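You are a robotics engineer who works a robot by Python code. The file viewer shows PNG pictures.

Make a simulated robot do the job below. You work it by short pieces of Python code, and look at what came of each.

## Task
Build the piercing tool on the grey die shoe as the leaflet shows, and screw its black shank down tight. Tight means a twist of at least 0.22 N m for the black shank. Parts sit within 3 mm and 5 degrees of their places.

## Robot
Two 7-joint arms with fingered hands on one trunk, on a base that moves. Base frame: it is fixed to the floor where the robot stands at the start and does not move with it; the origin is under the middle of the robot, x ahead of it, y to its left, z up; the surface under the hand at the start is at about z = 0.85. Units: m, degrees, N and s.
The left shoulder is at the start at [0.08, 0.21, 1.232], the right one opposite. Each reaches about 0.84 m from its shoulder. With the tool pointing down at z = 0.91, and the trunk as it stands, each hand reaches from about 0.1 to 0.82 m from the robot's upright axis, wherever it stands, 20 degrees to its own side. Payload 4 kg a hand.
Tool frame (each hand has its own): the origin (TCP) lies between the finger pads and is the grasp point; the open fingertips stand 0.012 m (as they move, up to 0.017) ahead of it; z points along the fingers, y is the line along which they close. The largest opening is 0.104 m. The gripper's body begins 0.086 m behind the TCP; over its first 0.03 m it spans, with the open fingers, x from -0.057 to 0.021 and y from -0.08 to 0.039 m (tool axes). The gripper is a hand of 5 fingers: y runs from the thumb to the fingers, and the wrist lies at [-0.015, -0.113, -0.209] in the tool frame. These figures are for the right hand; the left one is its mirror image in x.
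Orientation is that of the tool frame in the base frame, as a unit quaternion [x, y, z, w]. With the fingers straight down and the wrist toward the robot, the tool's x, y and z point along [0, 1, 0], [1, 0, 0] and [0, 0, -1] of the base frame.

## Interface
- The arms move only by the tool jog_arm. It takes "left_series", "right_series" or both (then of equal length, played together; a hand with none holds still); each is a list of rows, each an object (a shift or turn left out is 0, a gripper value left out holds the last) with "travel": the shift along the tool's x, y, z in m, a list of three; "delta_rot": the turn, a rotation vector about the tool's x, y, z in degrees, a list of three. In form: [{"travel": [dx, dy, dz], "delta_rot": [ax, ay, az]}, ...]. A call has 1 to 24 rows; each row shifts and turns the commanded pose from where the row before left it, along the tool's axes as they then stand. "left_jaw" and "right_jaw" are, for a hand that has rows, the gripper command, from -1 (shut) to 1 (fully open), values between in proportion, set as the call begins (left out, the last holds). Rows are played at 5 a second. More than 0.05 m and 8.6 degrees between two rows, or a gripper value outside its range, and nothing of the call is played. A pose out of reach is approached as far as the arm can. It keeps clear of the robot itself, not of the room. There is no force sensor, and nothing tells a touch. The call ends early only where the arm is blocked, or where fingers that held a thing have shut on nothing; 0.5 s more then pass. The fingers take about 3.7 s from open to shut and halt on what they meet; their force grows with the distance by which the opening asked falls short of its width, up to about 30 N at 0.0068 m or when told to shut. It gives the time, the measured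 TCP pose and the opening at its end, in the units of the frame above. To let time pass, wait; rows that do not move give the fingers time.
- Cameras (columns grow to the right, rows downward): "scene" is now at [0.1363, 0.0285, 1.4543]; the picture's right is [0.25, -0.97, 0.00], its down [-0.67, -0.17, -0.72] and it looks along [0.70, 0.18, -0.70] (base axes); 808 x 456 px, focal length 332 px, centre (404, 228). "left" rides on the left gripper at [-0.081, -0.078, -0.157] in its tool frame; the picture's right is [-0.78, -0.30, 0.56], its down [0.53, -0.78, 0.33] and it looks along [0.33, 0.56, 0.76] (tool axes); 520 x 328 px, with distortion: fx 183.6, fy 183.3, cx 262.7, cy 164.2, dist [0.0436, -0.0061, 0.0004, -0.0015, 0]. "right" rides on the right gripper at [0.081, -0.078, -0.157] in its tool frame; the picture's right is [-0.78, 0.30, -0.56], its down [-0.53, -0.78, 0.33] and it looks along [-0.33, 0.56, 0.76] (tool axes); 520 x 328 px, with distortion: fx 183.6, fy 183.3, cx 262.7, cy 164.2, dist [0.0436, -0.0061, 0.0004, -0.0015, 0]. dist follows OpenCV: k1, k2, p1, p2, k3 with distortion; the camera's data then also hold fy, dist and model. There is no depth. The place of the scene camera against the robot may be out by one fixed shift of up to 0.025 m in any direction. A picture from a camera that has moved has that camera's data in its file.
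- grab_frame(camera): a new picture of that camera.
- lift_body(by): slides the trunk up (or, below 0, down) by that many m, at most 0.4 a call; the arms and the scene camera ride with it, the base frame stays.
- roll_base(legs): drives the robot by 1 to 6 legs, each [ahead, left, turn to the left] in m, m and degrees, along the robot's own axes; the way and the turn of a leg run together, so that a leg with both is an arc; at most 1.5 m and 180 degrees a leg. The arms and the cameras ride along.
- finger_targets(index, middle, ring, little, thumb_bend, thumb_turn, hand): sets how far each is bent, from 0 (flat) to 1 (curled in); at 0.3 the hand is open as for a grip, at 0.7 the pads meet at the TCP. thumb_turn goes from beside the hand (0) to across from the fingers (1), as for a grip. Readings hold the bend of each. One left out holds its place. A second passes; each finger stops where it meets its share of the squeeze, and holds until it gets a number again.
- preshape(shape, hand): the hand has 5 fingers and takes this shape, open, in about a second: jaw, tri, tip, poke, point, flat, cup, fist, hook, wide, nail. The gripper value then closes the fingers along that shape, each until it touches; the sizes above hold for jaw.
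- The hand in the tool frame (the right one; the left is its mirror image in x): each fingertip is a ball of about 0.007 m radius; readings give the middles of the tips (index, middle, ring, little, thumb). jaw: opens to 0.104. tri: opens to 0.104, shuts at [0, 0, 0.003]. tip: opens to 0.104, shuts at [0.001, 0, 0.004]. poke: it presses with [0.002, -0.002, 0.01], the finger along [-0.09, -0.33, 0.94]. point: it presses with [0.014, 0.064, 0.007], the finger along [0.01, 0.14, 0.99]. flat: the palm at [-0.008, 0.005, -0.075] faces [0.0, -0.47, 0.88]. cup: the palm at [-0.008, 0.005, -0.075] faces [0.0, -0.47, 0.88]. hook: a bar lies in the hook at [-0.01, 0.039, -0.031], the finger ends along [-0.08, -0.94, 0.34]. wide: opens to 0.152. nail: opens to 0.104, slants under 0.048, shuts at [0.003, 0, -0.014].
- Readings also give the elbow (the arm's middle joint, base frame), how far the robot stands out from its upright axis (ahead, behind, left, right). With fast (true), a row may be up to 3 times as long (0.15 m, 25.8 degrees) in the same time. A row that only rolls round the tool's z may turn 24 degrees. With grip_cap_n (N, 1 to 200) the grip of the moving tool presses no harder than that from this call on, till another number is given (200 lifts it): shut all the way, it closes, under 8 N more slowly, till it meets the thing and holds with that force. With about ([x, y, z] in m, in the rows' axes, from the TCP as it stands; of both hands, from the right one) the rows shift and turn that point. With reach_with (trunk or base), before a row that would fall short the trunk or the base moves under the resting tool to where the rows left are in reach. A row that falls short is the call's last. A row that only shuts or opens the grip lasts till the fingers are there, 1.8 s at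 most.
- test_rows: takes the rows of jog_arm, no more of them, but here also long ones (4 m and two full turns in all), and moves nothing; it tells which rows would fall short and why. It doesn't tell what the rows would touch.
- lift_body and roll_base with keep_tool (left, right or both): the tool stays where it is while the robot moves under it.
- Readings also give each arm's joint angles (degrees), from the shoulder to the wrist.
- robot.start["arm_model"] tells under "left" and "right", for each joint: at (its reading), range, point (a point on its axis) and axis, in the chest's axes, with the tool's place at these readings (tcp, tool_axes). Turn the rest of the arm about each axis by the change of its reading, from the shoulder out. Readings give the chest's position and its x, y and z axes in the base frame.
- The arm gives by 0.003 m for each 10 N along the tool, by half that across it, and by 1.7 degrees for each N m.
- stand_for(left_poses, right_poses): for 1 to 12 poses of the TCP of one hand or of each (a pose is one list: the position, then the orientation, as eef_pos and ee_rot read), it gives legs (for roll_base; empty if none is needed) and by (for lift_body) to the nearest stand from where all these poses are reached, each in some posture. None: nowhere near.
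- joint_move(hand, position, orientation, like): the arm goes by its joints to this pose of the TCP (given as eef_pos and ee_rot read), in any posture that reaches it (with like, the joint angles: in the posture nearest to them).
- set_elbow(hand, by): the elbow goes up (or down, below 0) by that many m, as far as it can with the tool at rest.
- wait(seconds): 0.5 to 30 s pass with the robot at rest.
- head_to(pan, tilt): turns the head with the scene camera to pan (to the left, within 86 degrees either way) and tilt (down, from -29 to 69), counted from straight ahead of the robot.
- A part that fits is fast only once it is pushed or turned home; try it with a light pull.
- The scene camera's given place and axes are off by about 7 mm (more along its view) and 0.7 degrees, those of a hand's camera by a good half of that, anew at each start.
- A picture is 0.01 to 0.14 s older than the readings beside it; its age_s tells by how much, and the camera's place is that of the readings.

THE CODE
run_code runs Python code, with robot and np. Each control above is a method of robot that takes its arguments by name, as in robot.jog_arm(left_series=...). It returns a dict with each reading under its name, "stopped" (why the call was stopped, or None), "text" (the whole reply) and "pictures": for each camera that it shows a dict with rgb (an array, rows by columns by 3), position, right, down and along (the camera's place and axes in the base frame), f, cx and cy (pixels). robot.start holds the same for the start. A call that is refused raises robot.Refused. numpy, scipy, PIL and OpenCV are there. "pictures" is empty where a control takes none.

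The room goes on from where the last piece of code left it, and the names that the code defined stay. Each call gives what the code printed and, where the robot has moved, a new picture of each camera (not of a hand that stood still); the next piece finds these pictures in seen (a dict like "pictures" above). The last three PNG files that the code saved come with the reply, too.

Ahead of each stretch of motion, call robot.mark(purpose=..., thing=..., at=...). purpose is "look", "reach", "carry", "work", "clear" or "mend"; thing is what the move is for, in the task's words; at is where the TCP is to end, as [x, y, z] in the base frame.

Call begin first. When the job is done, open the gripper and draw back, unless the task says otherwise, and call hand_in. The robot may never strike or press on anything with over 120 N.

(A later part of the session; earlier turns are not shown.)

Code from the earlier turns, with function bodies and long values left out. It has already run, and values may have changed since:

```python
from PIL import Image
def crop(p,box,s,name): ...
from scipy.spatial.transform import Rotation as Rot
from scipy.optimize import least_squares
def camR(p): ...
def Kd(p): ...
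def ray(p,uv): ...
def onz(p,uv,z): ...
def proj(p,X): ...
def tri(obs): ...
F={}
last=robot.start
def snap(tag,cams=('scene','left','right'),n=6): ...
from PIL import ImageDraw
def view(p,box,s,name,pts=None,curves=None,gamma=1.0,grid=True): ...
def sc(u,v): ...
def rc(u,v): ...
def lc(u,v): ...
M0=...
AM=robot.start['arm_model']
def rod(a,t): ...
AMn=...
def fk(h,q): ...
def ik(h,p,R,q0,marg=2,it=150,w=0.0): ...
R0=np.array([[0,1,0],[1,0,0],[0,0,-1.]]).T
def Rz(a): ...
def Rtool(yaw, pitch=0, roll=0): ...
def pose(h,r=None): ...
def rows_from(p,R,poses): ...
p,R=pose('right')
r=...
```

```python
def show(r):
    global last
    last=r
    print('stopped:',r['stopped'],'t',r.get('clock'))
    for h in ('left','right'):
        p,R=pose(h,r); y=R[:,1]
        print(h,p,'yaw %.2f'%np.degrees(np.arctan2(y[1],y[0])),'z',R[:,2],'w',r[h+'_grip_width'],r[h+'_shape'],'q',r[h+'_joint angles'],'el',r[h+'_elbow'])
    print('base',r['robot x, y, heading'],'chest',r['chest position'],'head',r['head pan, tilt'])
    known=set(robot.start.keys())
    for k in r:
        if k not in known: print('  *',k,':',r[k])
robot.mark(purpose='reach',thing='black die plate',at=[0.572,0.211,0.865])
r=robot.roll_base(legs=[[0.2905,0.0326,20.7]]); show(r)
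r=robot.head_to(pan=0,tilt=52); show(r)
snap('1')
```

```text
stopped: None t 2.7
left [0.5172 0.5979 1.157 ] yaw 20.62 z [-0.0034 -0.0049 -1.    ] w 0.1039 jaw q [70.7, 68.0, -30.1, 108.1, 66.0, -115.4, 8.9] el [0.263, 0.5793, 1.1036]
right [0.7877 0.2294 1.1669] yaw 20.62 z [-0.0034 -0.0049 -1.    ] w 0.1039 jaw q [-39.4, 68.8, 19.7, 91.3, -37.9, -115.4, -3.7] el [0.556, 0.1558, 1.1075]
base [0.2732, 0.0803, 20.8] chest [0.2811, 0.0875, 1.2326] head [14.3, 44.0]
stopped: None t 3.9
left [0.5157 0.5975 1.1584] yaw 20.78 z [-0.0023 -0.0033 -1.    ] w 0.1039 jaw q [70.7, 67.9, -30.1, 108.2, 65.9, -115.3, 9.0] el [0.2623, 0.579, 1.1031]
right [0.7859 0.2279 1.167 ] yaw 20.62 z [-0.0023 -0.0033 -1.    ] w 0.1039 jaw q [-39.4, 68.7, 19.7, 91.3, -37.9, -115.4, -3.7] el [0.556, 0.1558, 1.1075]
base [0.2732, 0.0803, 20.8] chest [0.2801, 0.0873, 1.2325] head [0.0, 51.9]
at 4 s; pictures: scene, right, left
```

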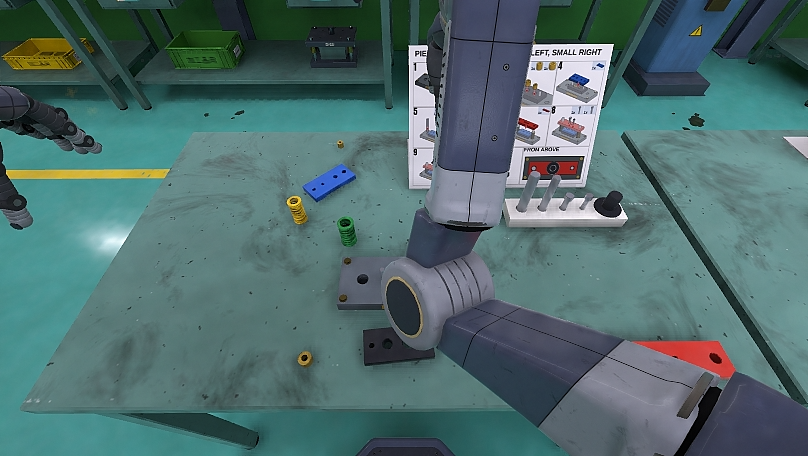

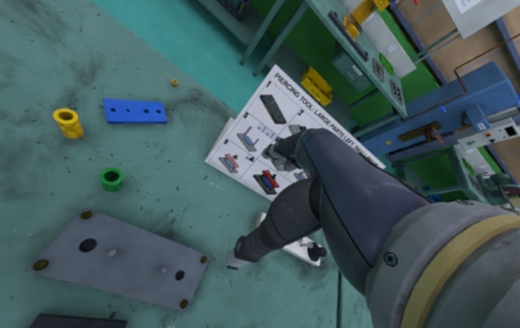

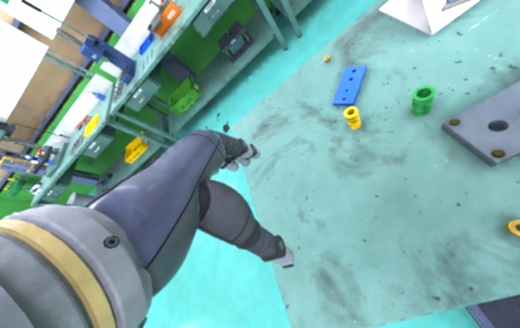

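```python
print(last['text'])
for t in '01':
    for h in ('left','right'):
        p=F[t+'_'+h[0]]; tp,tR=pose(h,p['read'])
        print(t,h,tR.T@(p['position']-tp),Rot.from_matrix(tR.T@camR(p)).as_rotvec(degrees=True))
view('1_s',(495,35,640,235),6,'a.png')
view('1_r',(15,190,220,328),6,'b.png',gamma=.7)
view('1_r',(40,55,320,215),4.5,'c.png',gamma=.8)
```

```text
clock: 3.9
left_eef_pos: [0.5157, 0.5975, 1.1584]
left_ee_rot: [0.568, 0.823, -0.002, 0.0]
left_grip_width: 0.1039
left_shape: jaw
left_bend: [0.3, 0.3, 0.3, 0.3, 0.3, 0.97]
left_fingertips: [[-0.0056, 0.0581, 0.0037], [0.0107, 0.059, 0.0051], [0.0275, 0.0599, 0.0002], [0.0438, 0.0572, -0.0184], [-0.0005, -0.0586, 0.0019]]
left_joint angles: [70.7, 67.9, -30.1, 108.2, 65.9, -115.3, 9.0]
left_elbow: [0.2623, 0.579, 1.1031]
right_eef_pos: [0.7859, 0.2279, 1.167]
right_ee_rot: [0.569, 0.822, -0.002, 0.0]
right_grip_width: 0.1039
right_shape: jaw
right_bend: [0.3, 0.3, 0.3, 0.3, 0.3, 0.97]
right_fingertips: [[0.0054, 0.057, 0.0028], [-0.0111, 0.0591, 0.0041], [-0.0276, 0.0592, -0.0001], [-0.0432, 0.0577, -0.019], [0.0, -0.0596, 0.0029]]
right_joint angles: [-39.4, 68.7, 19.7, 91.3, -37.9, -115.4, -3.7]
right_elbow: [0.556, 0.1558, 1.1075]
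trunk travel left (down, up): [-0.607, 0.233]
robot x, y, heading: [0.2732, 0.0803, 20.8]
stands out: [0.603, 0.27, 0.537, 0.299]
chest position: [0.2801, 0.0873, 1.2325]
chest axes: [[0.9356, 0.353, -0.0024], [-0.353, 0.9356, -0.0016], [0.0017, 0.0024, 1.0]]
head pan, tilt: [0.0, 51.9]
0 left [-0.0808 -0.0786 -0.1567] [ -38.5975  -38.6064 -143.5399]
0 right [ 0.0819 -0.0773 -0.1574] [-38.5971  38.672  143.6726]
1 left [-0.081  -0.0787 -0.1565] [ -38.4971  -38.4728 -143.6251]
1 right [ 0.0817 -0.0772 -0.1578] [-38.4914  38.6729 143.5374]
at 4 s; pictures: a.png, b.png, c.png
```

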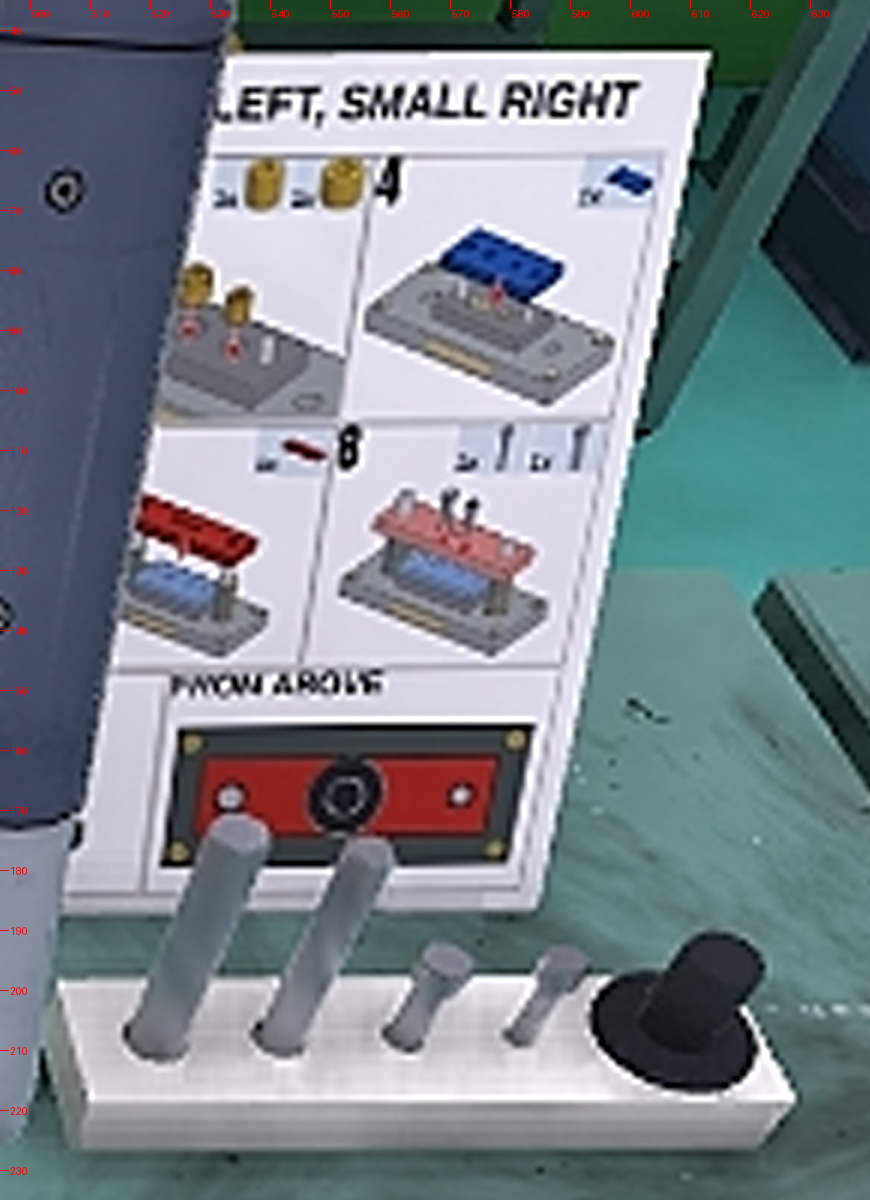

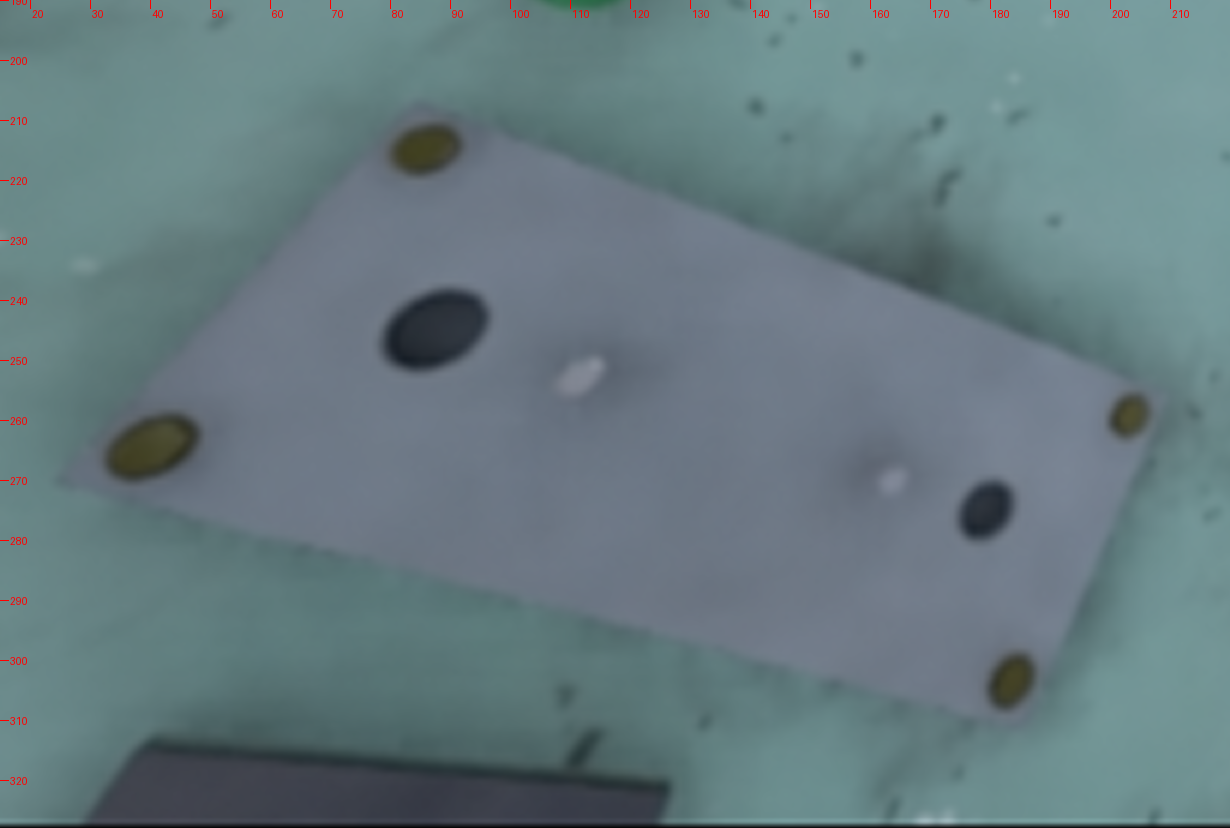

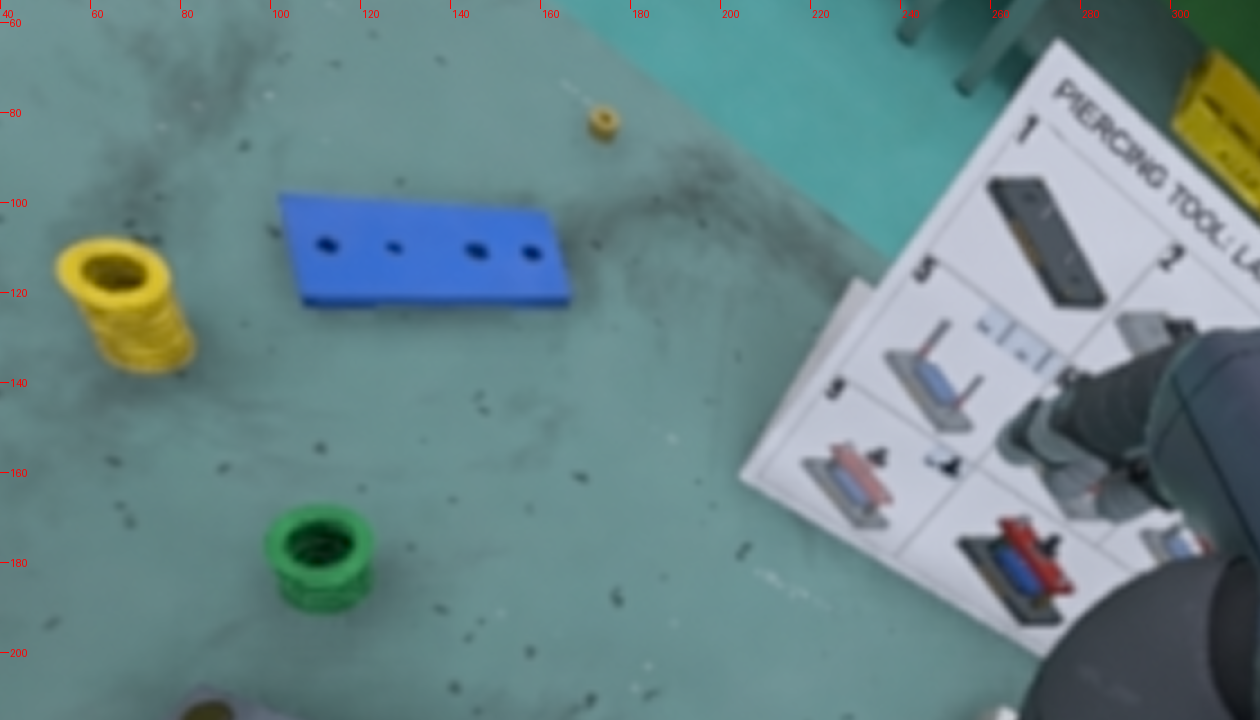

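```python
lib=r'''
import numpy as np, cv2, pickle, scipy.sparse as sp, scipy.sparse.linalg as spl
from scipy.spatial.transform import Rotation as Rot
from scipy.spatial import cKDTree
from scipy import ndimage as ndi
W0=np.array([0.279,0.085,0]); WR=Rot.from_euler('z',20.7,degrees=True).as_matrix()
def toW(p): return WR.T@(np.array(p)-W0)
def toB(p): return WR@np.array(p)+W0
def skew(a): return np.array([[0,-a[2],a[1]],[a[2],0,-a[0]],[-a[1],a[0],0]])
def prep(p,stand):
    p['R0']=WR.T@camR(p); p['t0']=toW(p['position']); p['stand']=stand
    p['Rc']=WR.T@np.array(p['read']['chest axes']).T
    p['d']=priorA(p)@G['g']
    setd(p)
def setd(p):
    p['R']=p['R0']@Rot.from_rotvec(p['d'][3:]).as_matrix(); p['t']=p['t0']+p['R0']@p['d'][:3]
CI={'scene':0,'left':6,'right':12}; NG=18+3+3*6+1+6+3; IZ=39; IC=40; IF=46
def priorA(p):
    A=np.zeros((6,NG)); i=CI[p['cam']]; A[:,i:i+6]=np.eye(6)
    if p['cam']=='scene': A[:3,18:21]=p['R0'].T@p['Rc']
    j=21+3*p['stand']; A[:3,j:j+2]=p['R0'].T[:,:2]; A[:3,j+2]=p['R0'].T@np.cross([0,0,1],p['t0']); A[3:,j+2]=p['R0'].T[:,2]
    return A
def intr(p):
    i=CI[p['cam']]//6; g=G['g']
    return p['f']*(1+g[IF+i]),p.get('fy',p['f'])*(1+g[IF+i]),p['cx']-.5+g[IC+2*i],p['cy']-.5+g[IC+2*i+1],np.array(p.get('dist',np.zeros(5)),float)
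def pcam(p,Y):
    fx,fy,cx,cy,d=intr(p)
    x=Y[:,0]/Y[:,2];y=Y[:,1]/Y[:,2];r2=np.minimum(x*x+y*y,5);k=1+d[0]*r2+d[1]*r2*r2
    return np.stack([fx*(x*k+2*d[2]*x*y+d[3]*(r2+2*x*x))+cx,fy*(y*k+d[2]*(r2+2*y*y)+2*d[3]*x*y)+cy],1)
def proj(p,X):
    if isinstance(p,str): p=F[p]
    return pcam(p,(np.atleast_2d(np.array(X,float))-p['t'])@p['R'])
def rays(p,uv):
    if isinstance(p,str): p=F[p]
    fx,fy,cx,cy,d=intr(p);K=np.array([[fx,0,cx],[0,fy,cy],[0,0,1.]])
    n=cv2.undistortPointsIter(np.array(uv,float).reshape(-1,1,2),K,d,None,None,(3,50,1e-9))[:,0]
    v=np.c_[n,np.ones(len(n))]@p['R'].T; return p['t'],v/np.linalg.norm(v,axis=1)[:,None]
def ray(p,uv):
    o,v=rays(p,[uv]); return o,v[0]
def onz(p,uv,z):
    o,v=rays(p,uv); X=o+v*((z-o[2])/v[:,2])[:,None]
    return X[0] if np.ndim(uv)==1 else X
def specks(p):
    a=p['img']; L=np.log(a.mean(2)+5)
    s=0.9 if p['cam']=='scene' else 1.1
    D=ndi.gaussian_filter(L,s)-ndi.gaussian_filter(L,2.2*s)
    b=ndi.gaussian_filter(a,(1.5,1.5,0))
    gr=b[...,1]/(b[...,0]+1); gb=b[...,1]/(b[...,2]+1)
    tab=(gr>1.15)&(gr<1.75)&(gb>0.93)&(gb<1.15)&(b[...,1]>70)
    tab=ndi.binary_erosion(tab,iterations=4)
    mn=(D==ndi.minimum_filter(D,5))&(D<-0.014)&tab
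    out=[]
    for v,u in zip(*np.nonzero(mn)):
        w=D[v-1:v+2,u-1:u+2]; g=np.array([w[1,2]-w[1,0],w[2,1]-w[0,1]])/2
        H=np.array([[w[1,2]+w[1,0]-2*w[1,1],(w[2,2]+w[0,0]-w[0,2]-w[2,0])/4],[0,w[2,1]+w[0,1]-2*w[1,1]]]);H[1,0]=H[0,1]
        e=np.linalg.eigvalsh(H)
        if e[0]<0.12*e[1]: continue
        o=-np.linalg.solve(H,g)
        if abs(o).max()<1: out.append((u+o[0],v+o[1],-D[v,u]))
    out=np.array(out).reshape(-1,3)
    if len(out)==0: return out
    o,v=rays(p,out[:,:2]); X=onz(p,out[:,:2],G['g'][IZ])
    k=(X[:,0]>0.235)&(X[:,0]<0.9)&(abs(X[:,1])<0.58)&(v[:,2]<-0.35)
    return out[k]
def match(keys,tol):
    P=[];I=[]
    for k in keys:
        p=F[k]
        if 'sp' not in p: p['sp']=specks(p)
        if len(p['sp'])==0: continue
        X=onz(p,p['sp'][:,:2],G['g'][IZ]); P.append(X); I+=[(k,uv[:2],uv[2]) for uv in p['sp']]
    P=np.vstack(P); T=cKDTree(P[:,:2]); nb=T.query_ball_point(P[:,:2],tol); used=np.zeros(len(P),bool); out=[]
    for i in np.argsort([-len(n) for n in nb],kind='stable'):
        if used[i]: continue
        n=[j for j in nb[i] if not used[j]]; c=np.median(P[n],0)
        n=[j for j in T.query_ball_point(c[:2],tol) if not used[j]]
        ks=[I[j][0] for j in n]; m=[j for j in n if ks.count(I[j][0])==1]
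        used[n]=True
        if len(m)>=3: out.append(dict(X=P[m].mean(0),obs=[(I[j][0],I[j][1]) for j in m],plane=True,s=0.2))
    return out
def jac(p,X):
    Y=(X-p['t'])@p['R']; u=pcam(p,Y); JY=np.stack([(pcam(p,Y+1e-6*np.eye(3)[i])-u)/1e-6 for i in range(3)],2)
    JX=JY@p['R'].T; S=np.zeros((len(Y),3,3)); S[:,0,1]=-Y[:,2];S[:,0,2]=Y[:,1];S[:,1,0]=Y[:,2];S[:,1,2]=-Y[:,0];S[:,2,0]=-Y[:,1];S[:,2,1]=Y[:,0]
    return u,JX,np.concatenate([-JX@p['R0'],JY@S],2)
def fsig(p): return np.r_[[G['st']]*3,[np.radians(G['sr'])]*3]
def ba(keys,pts,it=4,verbose=True):
    nf=len(keys);N=NG+6*nf+3*len(pts); X=np.array([q['X'] for q in pts]); g=G['g']
    ob={k:[] for k in keys}
    for i,q in enumerate(pts):
        for k,uv in q['obs']:
            if k in ob: ob[k].append((i,uv[0],uv[1],q['s']))
    pl=np.array([i for i,q in enumerate(pts) if q['plane']],int); o0=NG+6*nf
    for _ in range(it):
        rr=[];cc=[];vv=[];res=[];n=0;st={}
        def add(rows,cols,vals):
            rows,cols,vals=np.broadcast_arrays(rows,cols,vals); rr.append(rows.ravel());cc.append(cols.ravel());vv.append(vals.ravel())
        for fi,k in enumerate(keys):
            p=F[k];o=np.array(ob[k]).reshape(-1,4);c0=NG+6*fi
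            if len(o):
                idx=o[:,0].astype(int);u,JX,Jd=jac(p,X[idx]);e=u-o[:,1:3];en=np.linalg.norm(e,axis=1)
                w=1/o[:,3]/np.sqrt(1+(en/o[:,3]/1.5)**2); st[k]=(len(o),round(float(np.median(en)),2))
                R_=n+np.arange(2*len(o)).reshape(-1,2,1)
                add(R_,c0+np.arange(6),Jd*w[:,None,None]);add(R_,o0+3*idx[:,None,None]+np.arange(3),JX*w[:,None,None])
                ci=CI[p['cam']]//6
                add(R_[:,:,0],IC+2*ci+np.arange(2),w[:,None]); add(R_[:,:,0],IF+ci,(u-[p['cx'],p['cy']])*w[:,None])
                res.append((e*w[:,None]).ravel());n+=2*len(o)
            A=priorA(p);w=1/fsig(p)
            add(n+np.arange(6),c0+np.arange(6),w);add(n+np.arange(6)[:,None],np.arange(NG),-A*w[:,None]);res.append((p['d']-A@g)*w);n+=6
        add(n+np.arange(NG),np.arange(NG),1/G['gs']);res.append((g-G['g0'])/G['gs']);n+=NG
        if len(pl):
            add(n+np.arange(len(pl)),o0+3*pl+2,1e5);add(n+np.arange(len(pl)),IZ,-1e5);res.append((X[pl,2]-g[IZ])*1e5);n+=len(pl)
        J=sp.csr_matrix((np.concatenate(vv),(np.concatenate(rr),np.concatenate(cc))),shape=(n,N));r=np.concatenate(res)
        lu=spl.splu((J.T@J+1e-3*sp.eye(N)).tocsc());dx=-lu.solve(J.T@r)
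        g+=dx[:NG];X+=dx[o0:].reshape(-1,3)
        for fi,k in enumerate(keys): F[k]['d']=F[k]['d']+dx[NG+6*fi:NG+6*fi+6];setd(F[k])
    for q,x in zip(pts,X): q['X']=x
    sd=np.sqrt(np.diag(lu.solve(np.eye(N,NG))[:NG])); G['sd']=sd; G['stat']=st
    if verbose:
        sc_=np.r_[[1e3]*3,[57.3]*3]
        for c,i in CI.items(): print(c,np.round(g[i:i+6]*sc_,2),'+-',np.round(sd[i:i+6]*sc_,2))
        print('shift',np.round(g[18:21]*1e3,1),'stands',np.round(g[21:33]*1e3,1),'zt %.4f +- %.4f'%(g[IZ],sd[IZ]),'pp',np.round(g[IC:IC+6],2),'f',g[IF:IF+3])
    return st
def fres(k):
    p=F[k]; e=p['d']-priorA(p)@G['g']; return np.round(np.r_[p['R0']@e[:3]*1e3,p['R0']@e[3:]*57.3],2)
'''
open('lib1.py','w').write(lib); exec(lib)
G=dict(g=np.zeros(NG),st=0.0004,sr=0.06); G['g'][IZ]=.852; G['g0']=G['g'].copy()
G['gs']=np.r_[[.005,.005,.008],[.01]*3,[.003]*3,[.006]*3,[.003]*3,[.006]*3,[.015]*3,[.008,.008,.008],[1e-6]*3,[.008]*12,.02,[.5]*6,[.003]*3]
for k,p in F.items(): prep(p,int(k[0]))
def r1(u,v): return (15+u/6,190+v/6)
MP={k:dict(obs=[('0_s',v[0]),('0_r',v[1]),('0_l',v[2])],plane=False,s=0.5) for k,v in M0.items()}
for k,uv in dict(holeL=r1(435,329),holeR=r1(986,510),bBL=r1(426,149),bBR=r1(1129,415),bFL=r1(152,446),bFR=r1(1011,681),green=(40+320/4.5,55+545/4.5)).items(): MP[k]['obs'].append(('1_r',uv))
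for k,uv in dict(holeL=(362.5,279),bBL=(348,260),bFL=(343,297),green=(345,222.5)).items(): MP[k]['obs'].append(('1_s',uv))
for k,uv in dict(holeL=(498,125.5),bBL=(454,121.5),bFL=(498,153),green=(424,93)).items(): MP[k]['obs'].append(('1_l',uv))
for q in MP.values(): q['X']=tri([(F[k],np.array(uv)) for k,uv in q['obs']])[0]
keys=list(F)
print(ba(keys,list(MP.values())))
for k,q in MP.items(): print(k,q['X'])
G['g'][IZ]=MP['holeL']['X'][2]-0.025
for tol in (.008,.005,.003,.002):
    SP=match(keys,tol); print(len(SP)); print(ba(keys,SP+list(MP.values()),verbose=tol<.0025))
for k in keys: print(k,fres(k),len(F[k]['sp']))
for k,q in MP.items(): print(k,q['X'])
```

```text
scene [-0.92  1.59  1.87 -0.18 -0.04  0.04] +- [4.49 4.49 6.   0.38 0.35 0.29]
left [-0.01  0.51  0.38 -0.14  0.02  0.03] +- [2.62 2.68 2.41 0.27 0.28 0.25]
right [ 1.11 -0.11 -0.62  0.04  0.08  0.01] +- [2.74 2.52 2.53 0.24 0.29 0.22]
shift [  1.9   4.3 -16.8] stands [-0.2  0.8  1.   0.  -0.  -0.   0.   0.   0.   0.   0.   0. ] zt 0.8520 +- 0.0200 pp [ 0.01 -0.01 -0.01 -0.09 -0.1  -0.01] f [ 0.0003  0.0002 -0.0001]
{'0_s': (13, 0.1), '0_l': (13, 0.2), '0_r': (13, 0.13), '1_s': (4, 0.32), '1_l': (4, 0.18), '1_r': (7, 0.1)}
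holeL [0.4334 0.0821 0.8723]
holeR [ 0.4349 -0.0815  0.8725]
dowL [0.4341 0.0443 0.907 ]
dowR [ 0.4342 -0.0434  0.904 ]
bBL [0.4728 0.1144 0.8742]
bBR [ 0.4744 -0.1134  0.8743]
bFL [0.3948 0.114  0.8742]
bFR [ 0.3963 -0.1138  0.8741]
kBL [0.3413 0.0751 0.8611]
kBR [ 0.3537 -0.04    0.8612]
kS [0.3147 0.0587 0.8633]
kL [ 0.3238 -0.0284  0.8623]
green [0.5392 0.1208 0.9076]
250
{'0_s': (243, 0.16), '0_l': (121, 0.22), '0_r': (89, 0.14), '1_s': (208, 0.17), '1_l': (162, 0.15), '1_r': (127, 0.11)}
271
{'0_s': (263, 0.16), '0_l': (127, 0.22), '0_r': (90, 0.15), '1_s': (233, 0.15), '1_l': (180, 0.14), '1_r': (130, 0.11)}
269
{'0_s': (260, 0.16), '0_l': (123, 0.21), '0_r': (89, 0.14), '1_s': (230, 0.15), '1_l': (181, 0.14), '1_r': (127, 0.11)}
250
scene [-1.03  1.16  3.7   0.07 -0.15  0.01] +- [3.39 3.72 4.58 0.09 0.15 0.16]
left [-0.78 -0.39 -0.44 -0.29 -0.03  0.08] +- [2.37 2.48 2.27 0.14 0.12 0.16]
right [ 0.27  0.55 -0.06  0.11  0.11  0.15] +- [2.62 2.2  2.4  0.14 0.13 0.16]
shift [  1.2   3.8 -19.8] stands [-1.1  1.1  1.   0.  -0.  -0.   0.   0.   0.   0.   0.   0. ] zt 0.8474 +- 0.0060 pp [ 0.04 -0.13  0.15 -0.01  0.14  0.22] f [-0.0009  0.0008 -0.0008]
{'0_s': (241, 0.15), '0_l': (107, 0.17), '0_r': (86, 0.13), '1_s': (211, 0.14), '1_l': (165, 0.14), '1_r': (116, 0.1)}
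0_s [-0.    0.05 -0.09 -0.   -0.   -0.03] 403
0_l [-0.02 -0.14 -0.06 -0.02  0.01  0.01] 143
0_r [ 0.02  0.1   0.11  0.02 -0.04  0.02] 112
1_s [ 0.02 -0.04  0.07  0.01  0.    0.03] 662
1_l [-0.03  0.14  0.08  0.03  0.01 -0.01] 226
1_r [ 0.01 -0.11 -0.11 -0.03  0.02 -0.02] 216
holeL [0.4339 0.083  0.8726]
holeR [ 0.4351 -0.0801  0.8729]
dowL [0.4343 0.0453 0.9074]
dowR [ 0.4342 -0.0422  0.9045]
bBL [0.4733 0.1155 0.8743]
bBR [ 0.4744 -0.1119  0.8749]
bFL [0.3954 0.1149 0.8743]
bFR [ 0.3965 -0.1124  0.8745]
kBL [0.3415 0.076  0.8616]
kBR [ 0.3536 -0.0387  0.862 ]
kS [0.3148 0.0597 0.8639]
kL [ 0.3237 -0.0273  0.8631]
green [0.5397 0.1218 0.9078]
at 4 s; pictures: none, as the robot has not moved
```

```python
lib=r'''
def samp(p,uv,order=3):
    if 'spl' not in p: p['spl']=[ndi.spline_filter(p['img'][...,c].astype(float),3,mode='nearest') for c in range(3)]
    return np.stack([ndi.map_coordinates(p['spl'][c],[uv[...,1],uv[...,0]],order=3,prefilter=False,mode='nearest') for c in range(3)],-1)
def ortho(k,z,c,hx,hy,res=0.00025,gamma=.7,curves=()):
    p=F[k]; xs=c[0]+np.arange(hx,-hx,-res); ys=c[1]+np.arange(hy,-hy,-res)
    X=np.stack(np.broadcast_arrays(xs[:,None],ys[None,:],z),-1); uv=proj(p,X.reshape(-1,3)).reshape(len(xs),len(ys),2).astype(np.float32)
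    a=cv2.remap(p['img'],uv[...,0],uv[...,1],cv2.INTER_CUBIC); im=Image.fromarray((255*(np.clip(a,0,255)/255)**gamma).astype(np.uint8)); d=ImageDraw.Draw(im)
    f=lambda x,y:((ys[0]-y)/res,(xs[0]-x)/res)
    for x in np.arange(np.ceil(xs[-1]*100),xs[0]*100)/100: d.line([(0,f(x,0)[1]),(6,f(x,0)[1])],fill='red'); d.text((8,f(x,0)[1]-5),'%d'%round(x*1000),fill='red')
    for y in np.arange(np.ceil(ys[-1]*100),ys[0]*100)/100: d.line([(f(0,y)[0],0),(f(0,y)[0],6)],fill='red'); d.text((f(0,y)[0]-8,8),'%d'%round(y*1000),fill='red')
    for cu in curves: d.line([f(x,y) for x,y in cu[:,:2]],fill='yellow')
    d.text((30,im.height-12),k,fill='white'); return im
def tile(ims,name,cols=2):
    w=max(i.width for i in ims);h=max(i.height for i in ims);o=Image.new('RGB',(w*min(cols,len(ims)),h*((len(ims)+cols-1)//cols)))
    for n,i in enumerate(ims): o.paste(i,(w*(n%cols),h*(n//cols)))
    o.save(name)
def circ(c,r,R=np.eye(3),a0=0,a1=360,n=28):
    a=np.radians(np.linspace(a0,a1,n+1)); return np.array(c)+r*np.c_[np.cos(a),np.sin(a),0*a]@R.T
def seg(a,b,n=14,m=0.08):
    t=np.linspace(m,1-m,n)[:,None]; return np.array(a)*(1-t)+np.array(b)*t
def cylsil(p,a,b,r,n=12,m=0.05):
    a=np.array(a);b=np.array(b);ax=(b-a)/np.linalg.norm(b-a);v=p['t']-a;v-=ax*(v@ax);D=np.linalg.norm(v);v/=D;s=np.cross(ax,v);c=min(r/D,.99)
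    return [seg(a+o,b+o,n,m) for o in (r*(c*v+np.sqrt(1-c*c)*s),r*(c*v-np.sqrt(1-c*c)*s))]
def arc(p,c,ax,r,near=True,half=75,n=12):
    ax=np.array(ax,float);ax/=np.linalg.norm(ax);v=p['t']-c;v-=ax*(v@ax);v/=np.linalg.norm(v);v=v if near else -v
    return circ(c,r,np.stack([v,np.cross(ax,v),ax],1),-half,half,n)
def edges(p,curves,rng,thr=2.0,mask=None):
    out=[]
    for cu in curves:
        u=proj(p,cu); t=np.gradient(u,axis=0); ln=np.linalg.norm(t,axis=1); t/=ln[:,None]+1e-9; nn=np.c_[-t[:,1],t[:,0]]
        s=np.arange(-rng-1,rng+1.001,.125); pr=samp(p,u[:,None]+s[None,:,None]*nn[:,None])
        g=np.linalg.norm(ndi.gaussian_filter1d(pr,3.5,axis=1,order=1),axis=2)*8
        pk=(g[:,1:-1]>=g[:,2:])&(g[:,1:-1]>g[:,:-2])&(abs(s[1:-1])<=rng); sc=np.where(pk,g[:,1:-1]*np.exp(-.5*(s[1:-1]/rng)**2*1.5),0); j=sc.argmax(1)+1; i=np.arange(len(u))
        off=s[j]+.125*.5*(g[i,j-1]-g[i,j+1])/np.minimum(g[i,j-1]-2*g[i,j]+g[i,j+1],-1e-9)
        H,W_=p['img'].shape[:2]; ok=(sc.max(1)>0)&(g[i,j]>thr)&(u[:,0]>2)&(u[:,0]<W_-3)&(u[:,1]>2)&(u[:,1]<H-3)&(((cu-p['t'])@p['R'][:,2])>0.02)
        m=p.get('mask')
        if m is not None: ok&=~m[np.clip(u[:,1].round().astype(int),0,H-1),np.clip(u[:,0].round().astype(int),0,W_-1)]
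        out.append((u+np.where(ok,off,0)[:,None]*nn,nn,ok*np.minimum(1,g[i,j]/8)*np.sqrt(np.minimum(1,ln/1.5))))
    return [np.concatenate(x) for x in zip(*out)]
def setmask(k,polys):
    m=np.zeros(F[k]['img'].shape[:2],np.uint8)
    for po in polys: cv2.fillPoly(m,[np.array(po,np.int32)],1)
    F[k]['mask']=m>0
def efit(model,par,free,keys,rngs=(3,2,1.2,1),verbose=True,prior=None):
    par=dict(par); free=free.split() if isinstance(free,str) else free
    for rng in rngs:
        E={k:edges(F[k],model(par,F[k]),rng) for k in keys}
        def res(x):
            q=dict(par);q.update(zip(free,x))
            r=[((proj(F[k],np.vstack(model(q,F[k])))-E[k][0])*E[k][1]).sum(1)*E[k][2] for k in keys]
            if prior: r.append(np.array([(q[n]-m)/s*.2 for n,(m,s) in prior.items()]))
            return np.concatenate(r)
        o=least_squares(res,[par[n] for n in free],loss='cauchy',f_scale=.15*rng,x_scale='jac',max_nfev=15); par.update(zip(free,map(float,o.x)))
    if verbose:
        sd=np.sqrt(np.diag(np.linalg.pinv(o.jac.T@o.jac)))*.2; nz=o.fun[o.fun!=0]
        print(keys,' '.join('%s=%.2f(%.2f)'%(n,par[n],s) for n,s in zip(free,sd)),'| med %.2f n %d'%(np.median(abs(nz)),len(nz)))
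    return par
def frame(q):
    return np.array([q['x'],q['y'],q['z']])/1e3,Rot.from_euler('xyz',[q.get('rx',0),q.get('ry',0),q.get('a',0)],degrees=True).as_matrix()
def plate(q,p):
    # mm/deg; x,y,z = middle of top face; local y = long axis toward the large end
    c,R=frame(q);L=q['L']/2e3;W=q['W']/2e3;T=q['T']/1e3;out=[];cs=[np.array(v) for v in((W,L,0),(-W,L,0),(-W,-L,0),(W,-L,0))];cl=R.T@(p['t']-c)
    if not q.get('noedge'):
      for i in range(4):
        a,b=cs[i],cs[(i+1)%4];n=8 if i%2==0 else 20;out.append(seg(a,b,n)@R.T+c);m=(a+b)/2
        if (cl-m)@m/np.linalg.norm(m)>0.3*cl[2] and not q.get('nobot'): out.append((seg(a,b,n)-[0,0,T])@R.T+c)
        else: out.append(seg(a,b,n)*0.001+p['t']-p['R'][:,2])
    for i in range(6):
        if 'd%d'%i in q: out.append(circ(c+R[:,1]*q['h%d'%i]/1e3,q['d%d'%i]/2e3,R))
    return out
def over(k,model,par,s=6,m=10,gamma=.7,draw=True):
    p=F[k];cu=[proj(p,c) for c in model(par,p) if ((c-p['t'])@p['R'][:,2]).min()>0.02];a=np.vstack(cu);lo=np.maximum(a.min(0)-m,0).astype(int);hi=np.minimum(a.max(0)+m,p['img'].shape[1::-1]).astype(int)
    if s>50: s=s/max(hi-lo)
    return view(k,(lo[0],lo[1],hi[0],hi[1]),s,None,curves=cu if draw else None,gamma=gamma)
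'''
open('lib2.py','w').write(lib); exec(lib)
zt=G['g'][IZ]*1e3
shoe=dict(x=434.5,y=1.5,z=872.7,a=0.3,L=250,W=100,T=25,h0=81.5,d0=20,h1=-81.5,d1=16)
shoe=efit(plate,shoe,'x y z a L W T h0 h1 d0 d1',['0_s','0_l','0_r','1_r'])
blk=dict(x=319.2,y=16.2,z=863.3,a=186,L=116,W=56,T=16,h0=43.7,d0=10,h1=18,d1=22,h2=-18,d2=16,h3=-43.7,d3=8)
blk=efit(plate,blk,'x y z a L W T h0 h1 h2 h3 d0 d1 d2 d3',['0_s','0_l','0_r'])
tile([over(k,plate,blk,550) for k in ['0_s','0_l','0_r','1_s']],'a.png')
tile([ortho(k,.863,(.29,-.4),.06,.13,.0004) for k in ['0_r','1_s']]+[ortho(k,.857,(.715,.18),.07,.08,.0004) for k in ['1_r','1_s']],'b.png')
```

```text
['0_s', '0_l', '0_r', '1_r'] x=434.81(0.05) y=1.12(0.11) z=871.99(0.11) a=0.31(0.03) L=248.77(0.23) W=99.40(0.14) T=24.73(0.25) h0=82.04(0.14) h1=-81.56(0.15) d0=20.74(0.11) d1=16.53(0.15) | med 0.10 n 511
['0_s', '0_l', '0_r'] x=319.95(0.11) y=15.77(0.10) z=862.18(0.19) a=185.89(0.09) L=115.67(0.22) W=55.02(0.15) T=14.46(0.28) h0=43.61(0.17) h1=17.71(0.20) h2=-18.27(0.19) h3=-44.21(0.19) d0=9.45(0.21) d1=22.49(0.24) d2=15.91(0.24) d3=7.32(0.25) | med 0.11 n 580
at 4 s; pictures: a.png, b.png
```

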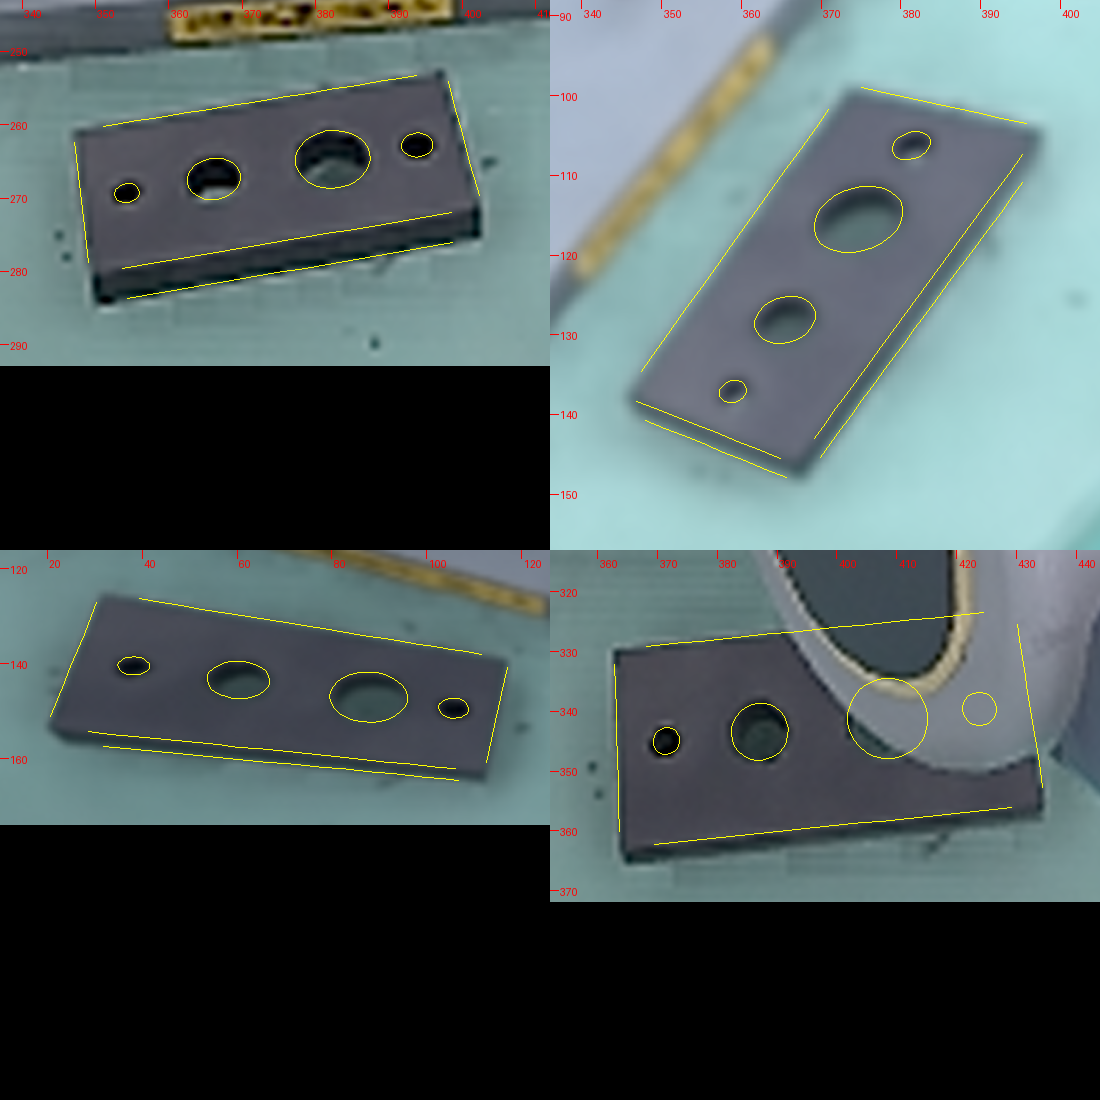

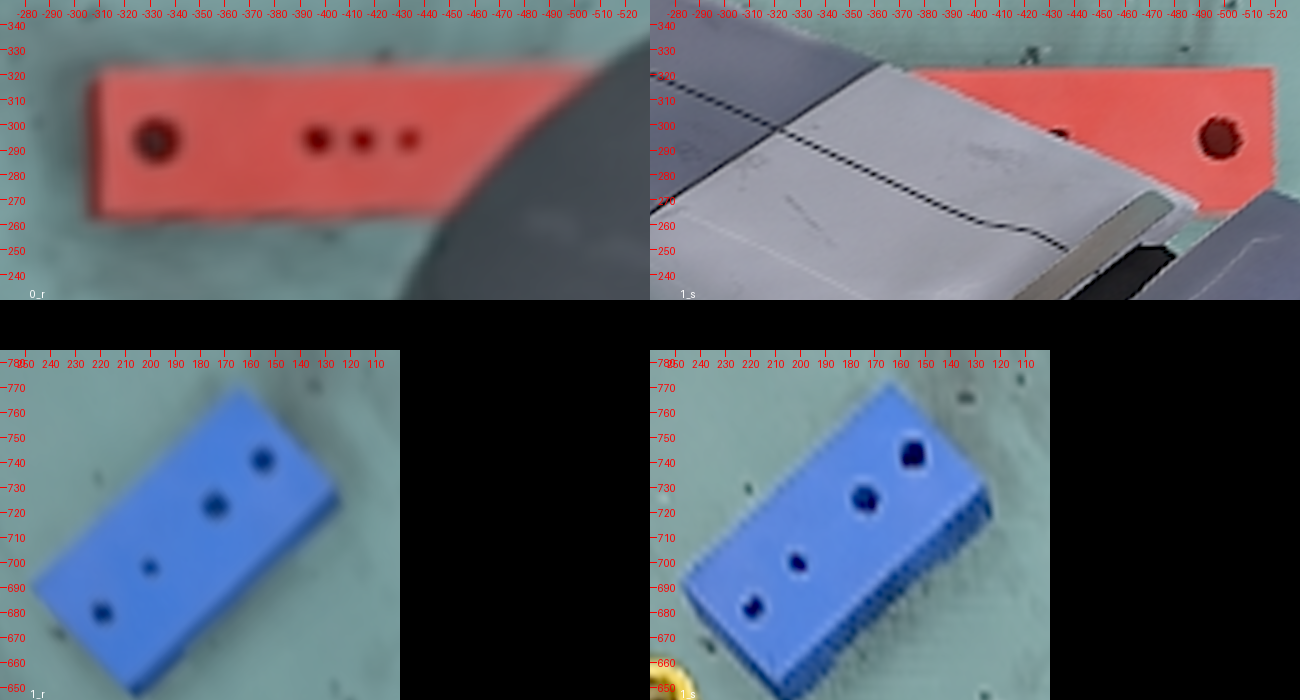

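```python
def poseW(h,r=None):
    p,R=pose(h,r); return toW(p),WR.T@R
def tips(h,r):
    p,R=poseW(h,r); return p+np.array(r[h+'_fingertips'])@R.T
def ball(p,c,r,n=24):
    v=c-p['t'];v/=np.linalg.norm(v);a=np.cross(v,[0.3,0.2,1]);a/=np.linalg.norm(a);return circ(c,r,np.stack([a,np.cross(v,a),v],1),n=n)
def tipmodel(h):
    return lambda q,p:[ball(p,c,.007) for c in tips(h,p['read'])]
tile([over('1_r',tipmodel('right'),{},7,gamma=.6),over('1_l',tipmodel('left'),{},7)],'a.png')
tile([over('1_s',tipmodel('left'),{},6,20),over('0_s',tipmodel('left'),{},6,20)],'b.png')
```

```text
at 4 s; pictures: a.png, b.png
```

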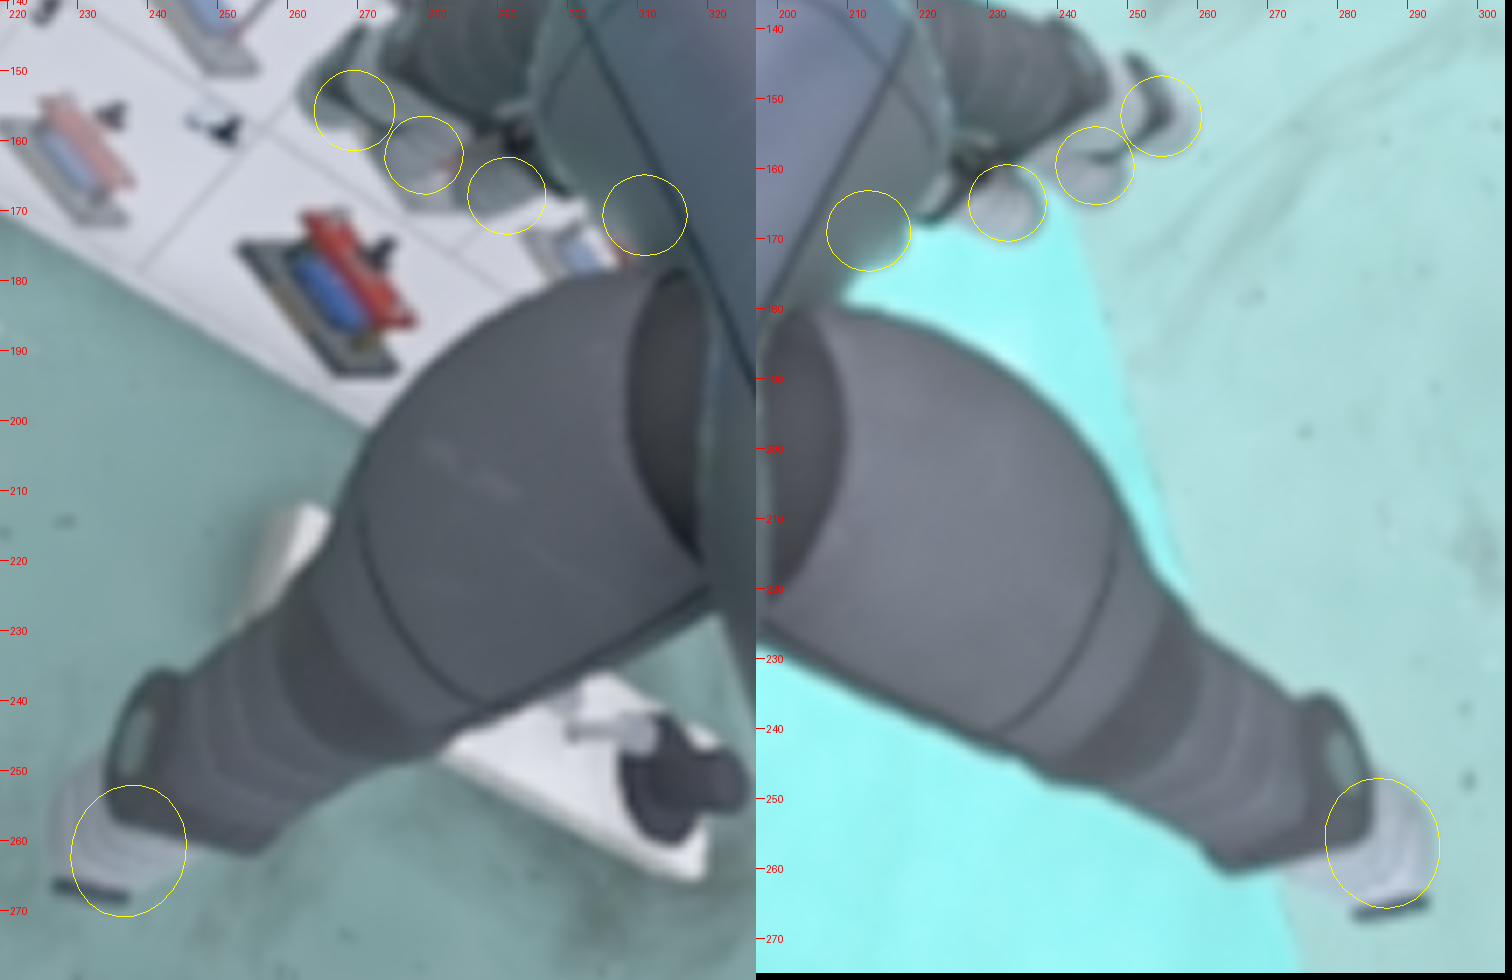

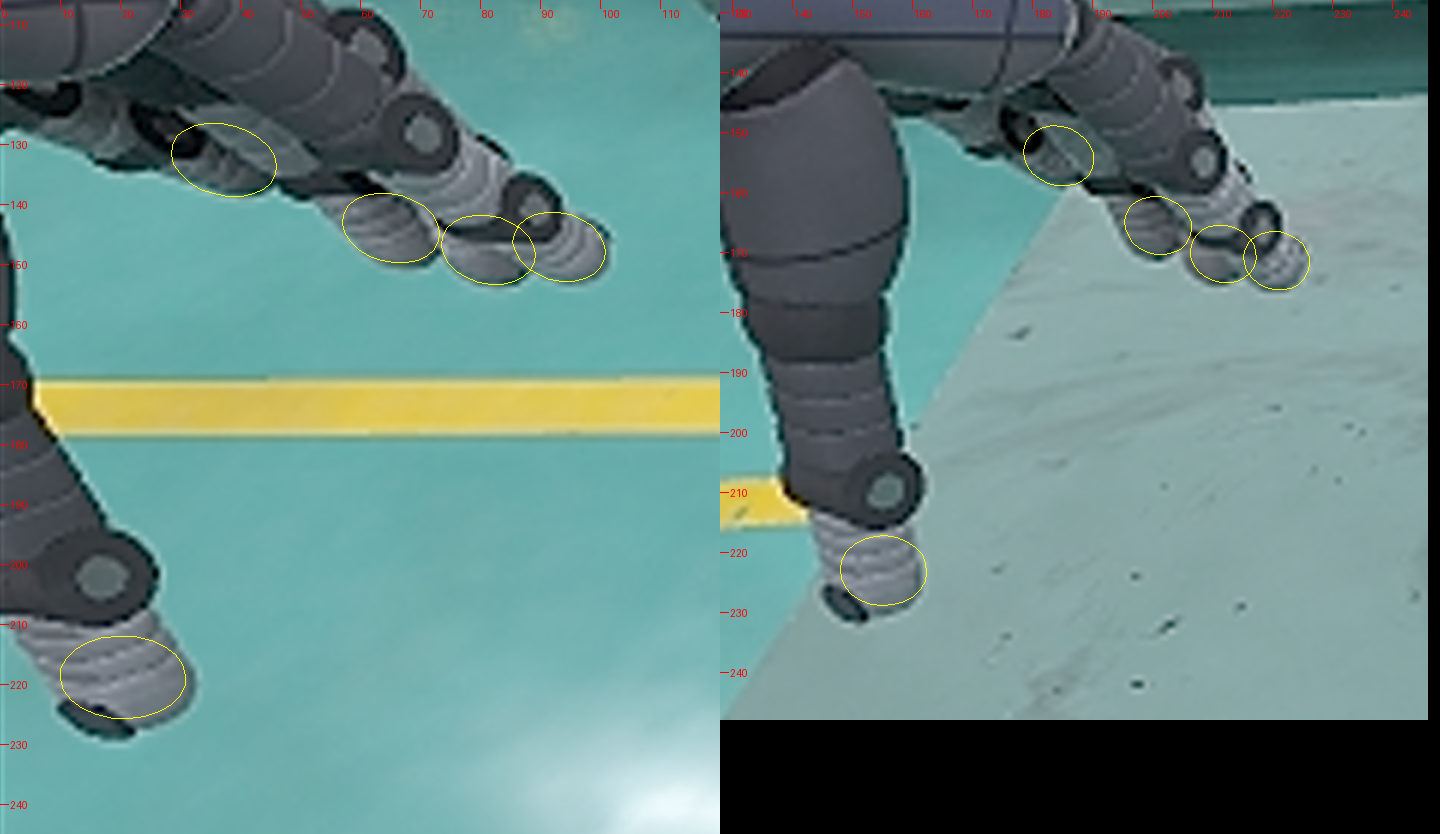

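```python
s=open('lib1.py').read()
s=s.replace("        J=sp.csr_matrix(","        for i,q in enumerate(pts):\n            if 'prior' in q:\n                add(n+np.arange(3),o0+3*i+np.arange(3),1/q['prior'][1]);res.append((X[i]-q['prior'][0])/q['prior'][1]);n+=3\n        J=sp.csr_matrix(")
open('lib1.py','w').write(s); exec(s)
def tipfit(k,h,i,a0,a1,off=(0,0),r=None):
    p=F[k];c=tips(h,p['read'])[i];v=c-p['t'];D=np.linalg.norm(v);v/=D;a=p['R'][:,0]-v*(v@p['R'][:,0]);a/=np.linalg.norm(a);b=np.cross(v,a)
    cen=lambda q:c+(a*q['u']+b*q['v'])/1e3
    m=lambda q,p:[circ(cen(q),q['r']/1e3,np.stack([a,b,v],1),a0,a1,20)]
    q=efit(m,dict(u=off[0],v=off[1],r=r or 7.3),'u v r' if r is None else 'u v',[k],rngs=(2,1.5,1))
    return q,m,dict(X=c.copy(),obs=[(k,proj(p,cen(q))[0])],plane=False,s=.35,prior=(c,.0004))
TP={};ims=[]
for k,h,i,a0,a1,off in [('0_r','right',0,70,220,(-2.5,-1.5)),('0_r','right',1,50,190,(-2.5,-1.5)),('0_r','right',2,50,200,(-2.5,-1.5)),('0_r','right',4,150,240,(-1.5,-1.5)),
   ('1_l','left',0,-40,110,(-1.5,1)),('1_l','left',1,-10,130,(-1.5,1)),('1_l','left',2,-20,130,(-1.5,1)),('1_l','left',4,-60,30,(-1.5,1)),
   ('1_s','left',0,-20,120,(0,0)),('1_s','left',1,50,150,(0,0)),('1_s','left',2,30,130,(0,0)),('1_s','left',4,-10,80,(0,0))]:
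    q,m,pt=tipfit(k,h,i,a0,a1,off); ims.append(over(k,m,q,300,8))
tile(ims,'a.png',4)
```

```text
['0_r'] u=-3.70(0.61) v=-0.16(0.46) r=5.83(0.47) | med 0.14 n 19
['0_r'] u=-4.68(0.27) v=-1.56(0.42) r=6.74(0.37) | med 0.04 n 21
['0_r'] u=-5.67(0.30) v=-1.24(0.35) r=5.80(0.34) | med 0.02 n 21
['0_r'] u=-5.39(1.23) v=-1.73(0.32) r=4.47(1.14) | med 0.04 n 19
['1_l'] u=-0.05(0.35) v=0.83(0.32) r=6.42(0.37) | med 0.02 n 19
['1_l'] u=-0.85(0.24) v=1.19(0.40) r=6.64(0.35) | med 0.02 n 21
['1_l'] u=0.59(0.27) v=1.48(0.34) r=6.17(0.32) | med 0.02 n 21
['1_l'] u=-2.61(0.78) v=0.46(0.29) r=8.98(0.73) | med 0.06 n 21
['1_s'] u=0.77(0.30) v=0.88(0.31) r=6.67(0.34) | med 0.05 n 21
['1_s'] u=0.00(0.25) v=0.27(0.80) r=7.16(0.71) | med 0.03 n 21
['1_s'] u=0.70(0.23) v=1.43(0.77) r=6.73(0.67) | med 0.05 n 21
['1_s'] u=0.39(0.57) v=1.19(0.36) r=7.72(0.60) | med 0.03 n 21
at 4 s; pictures: a.png
```

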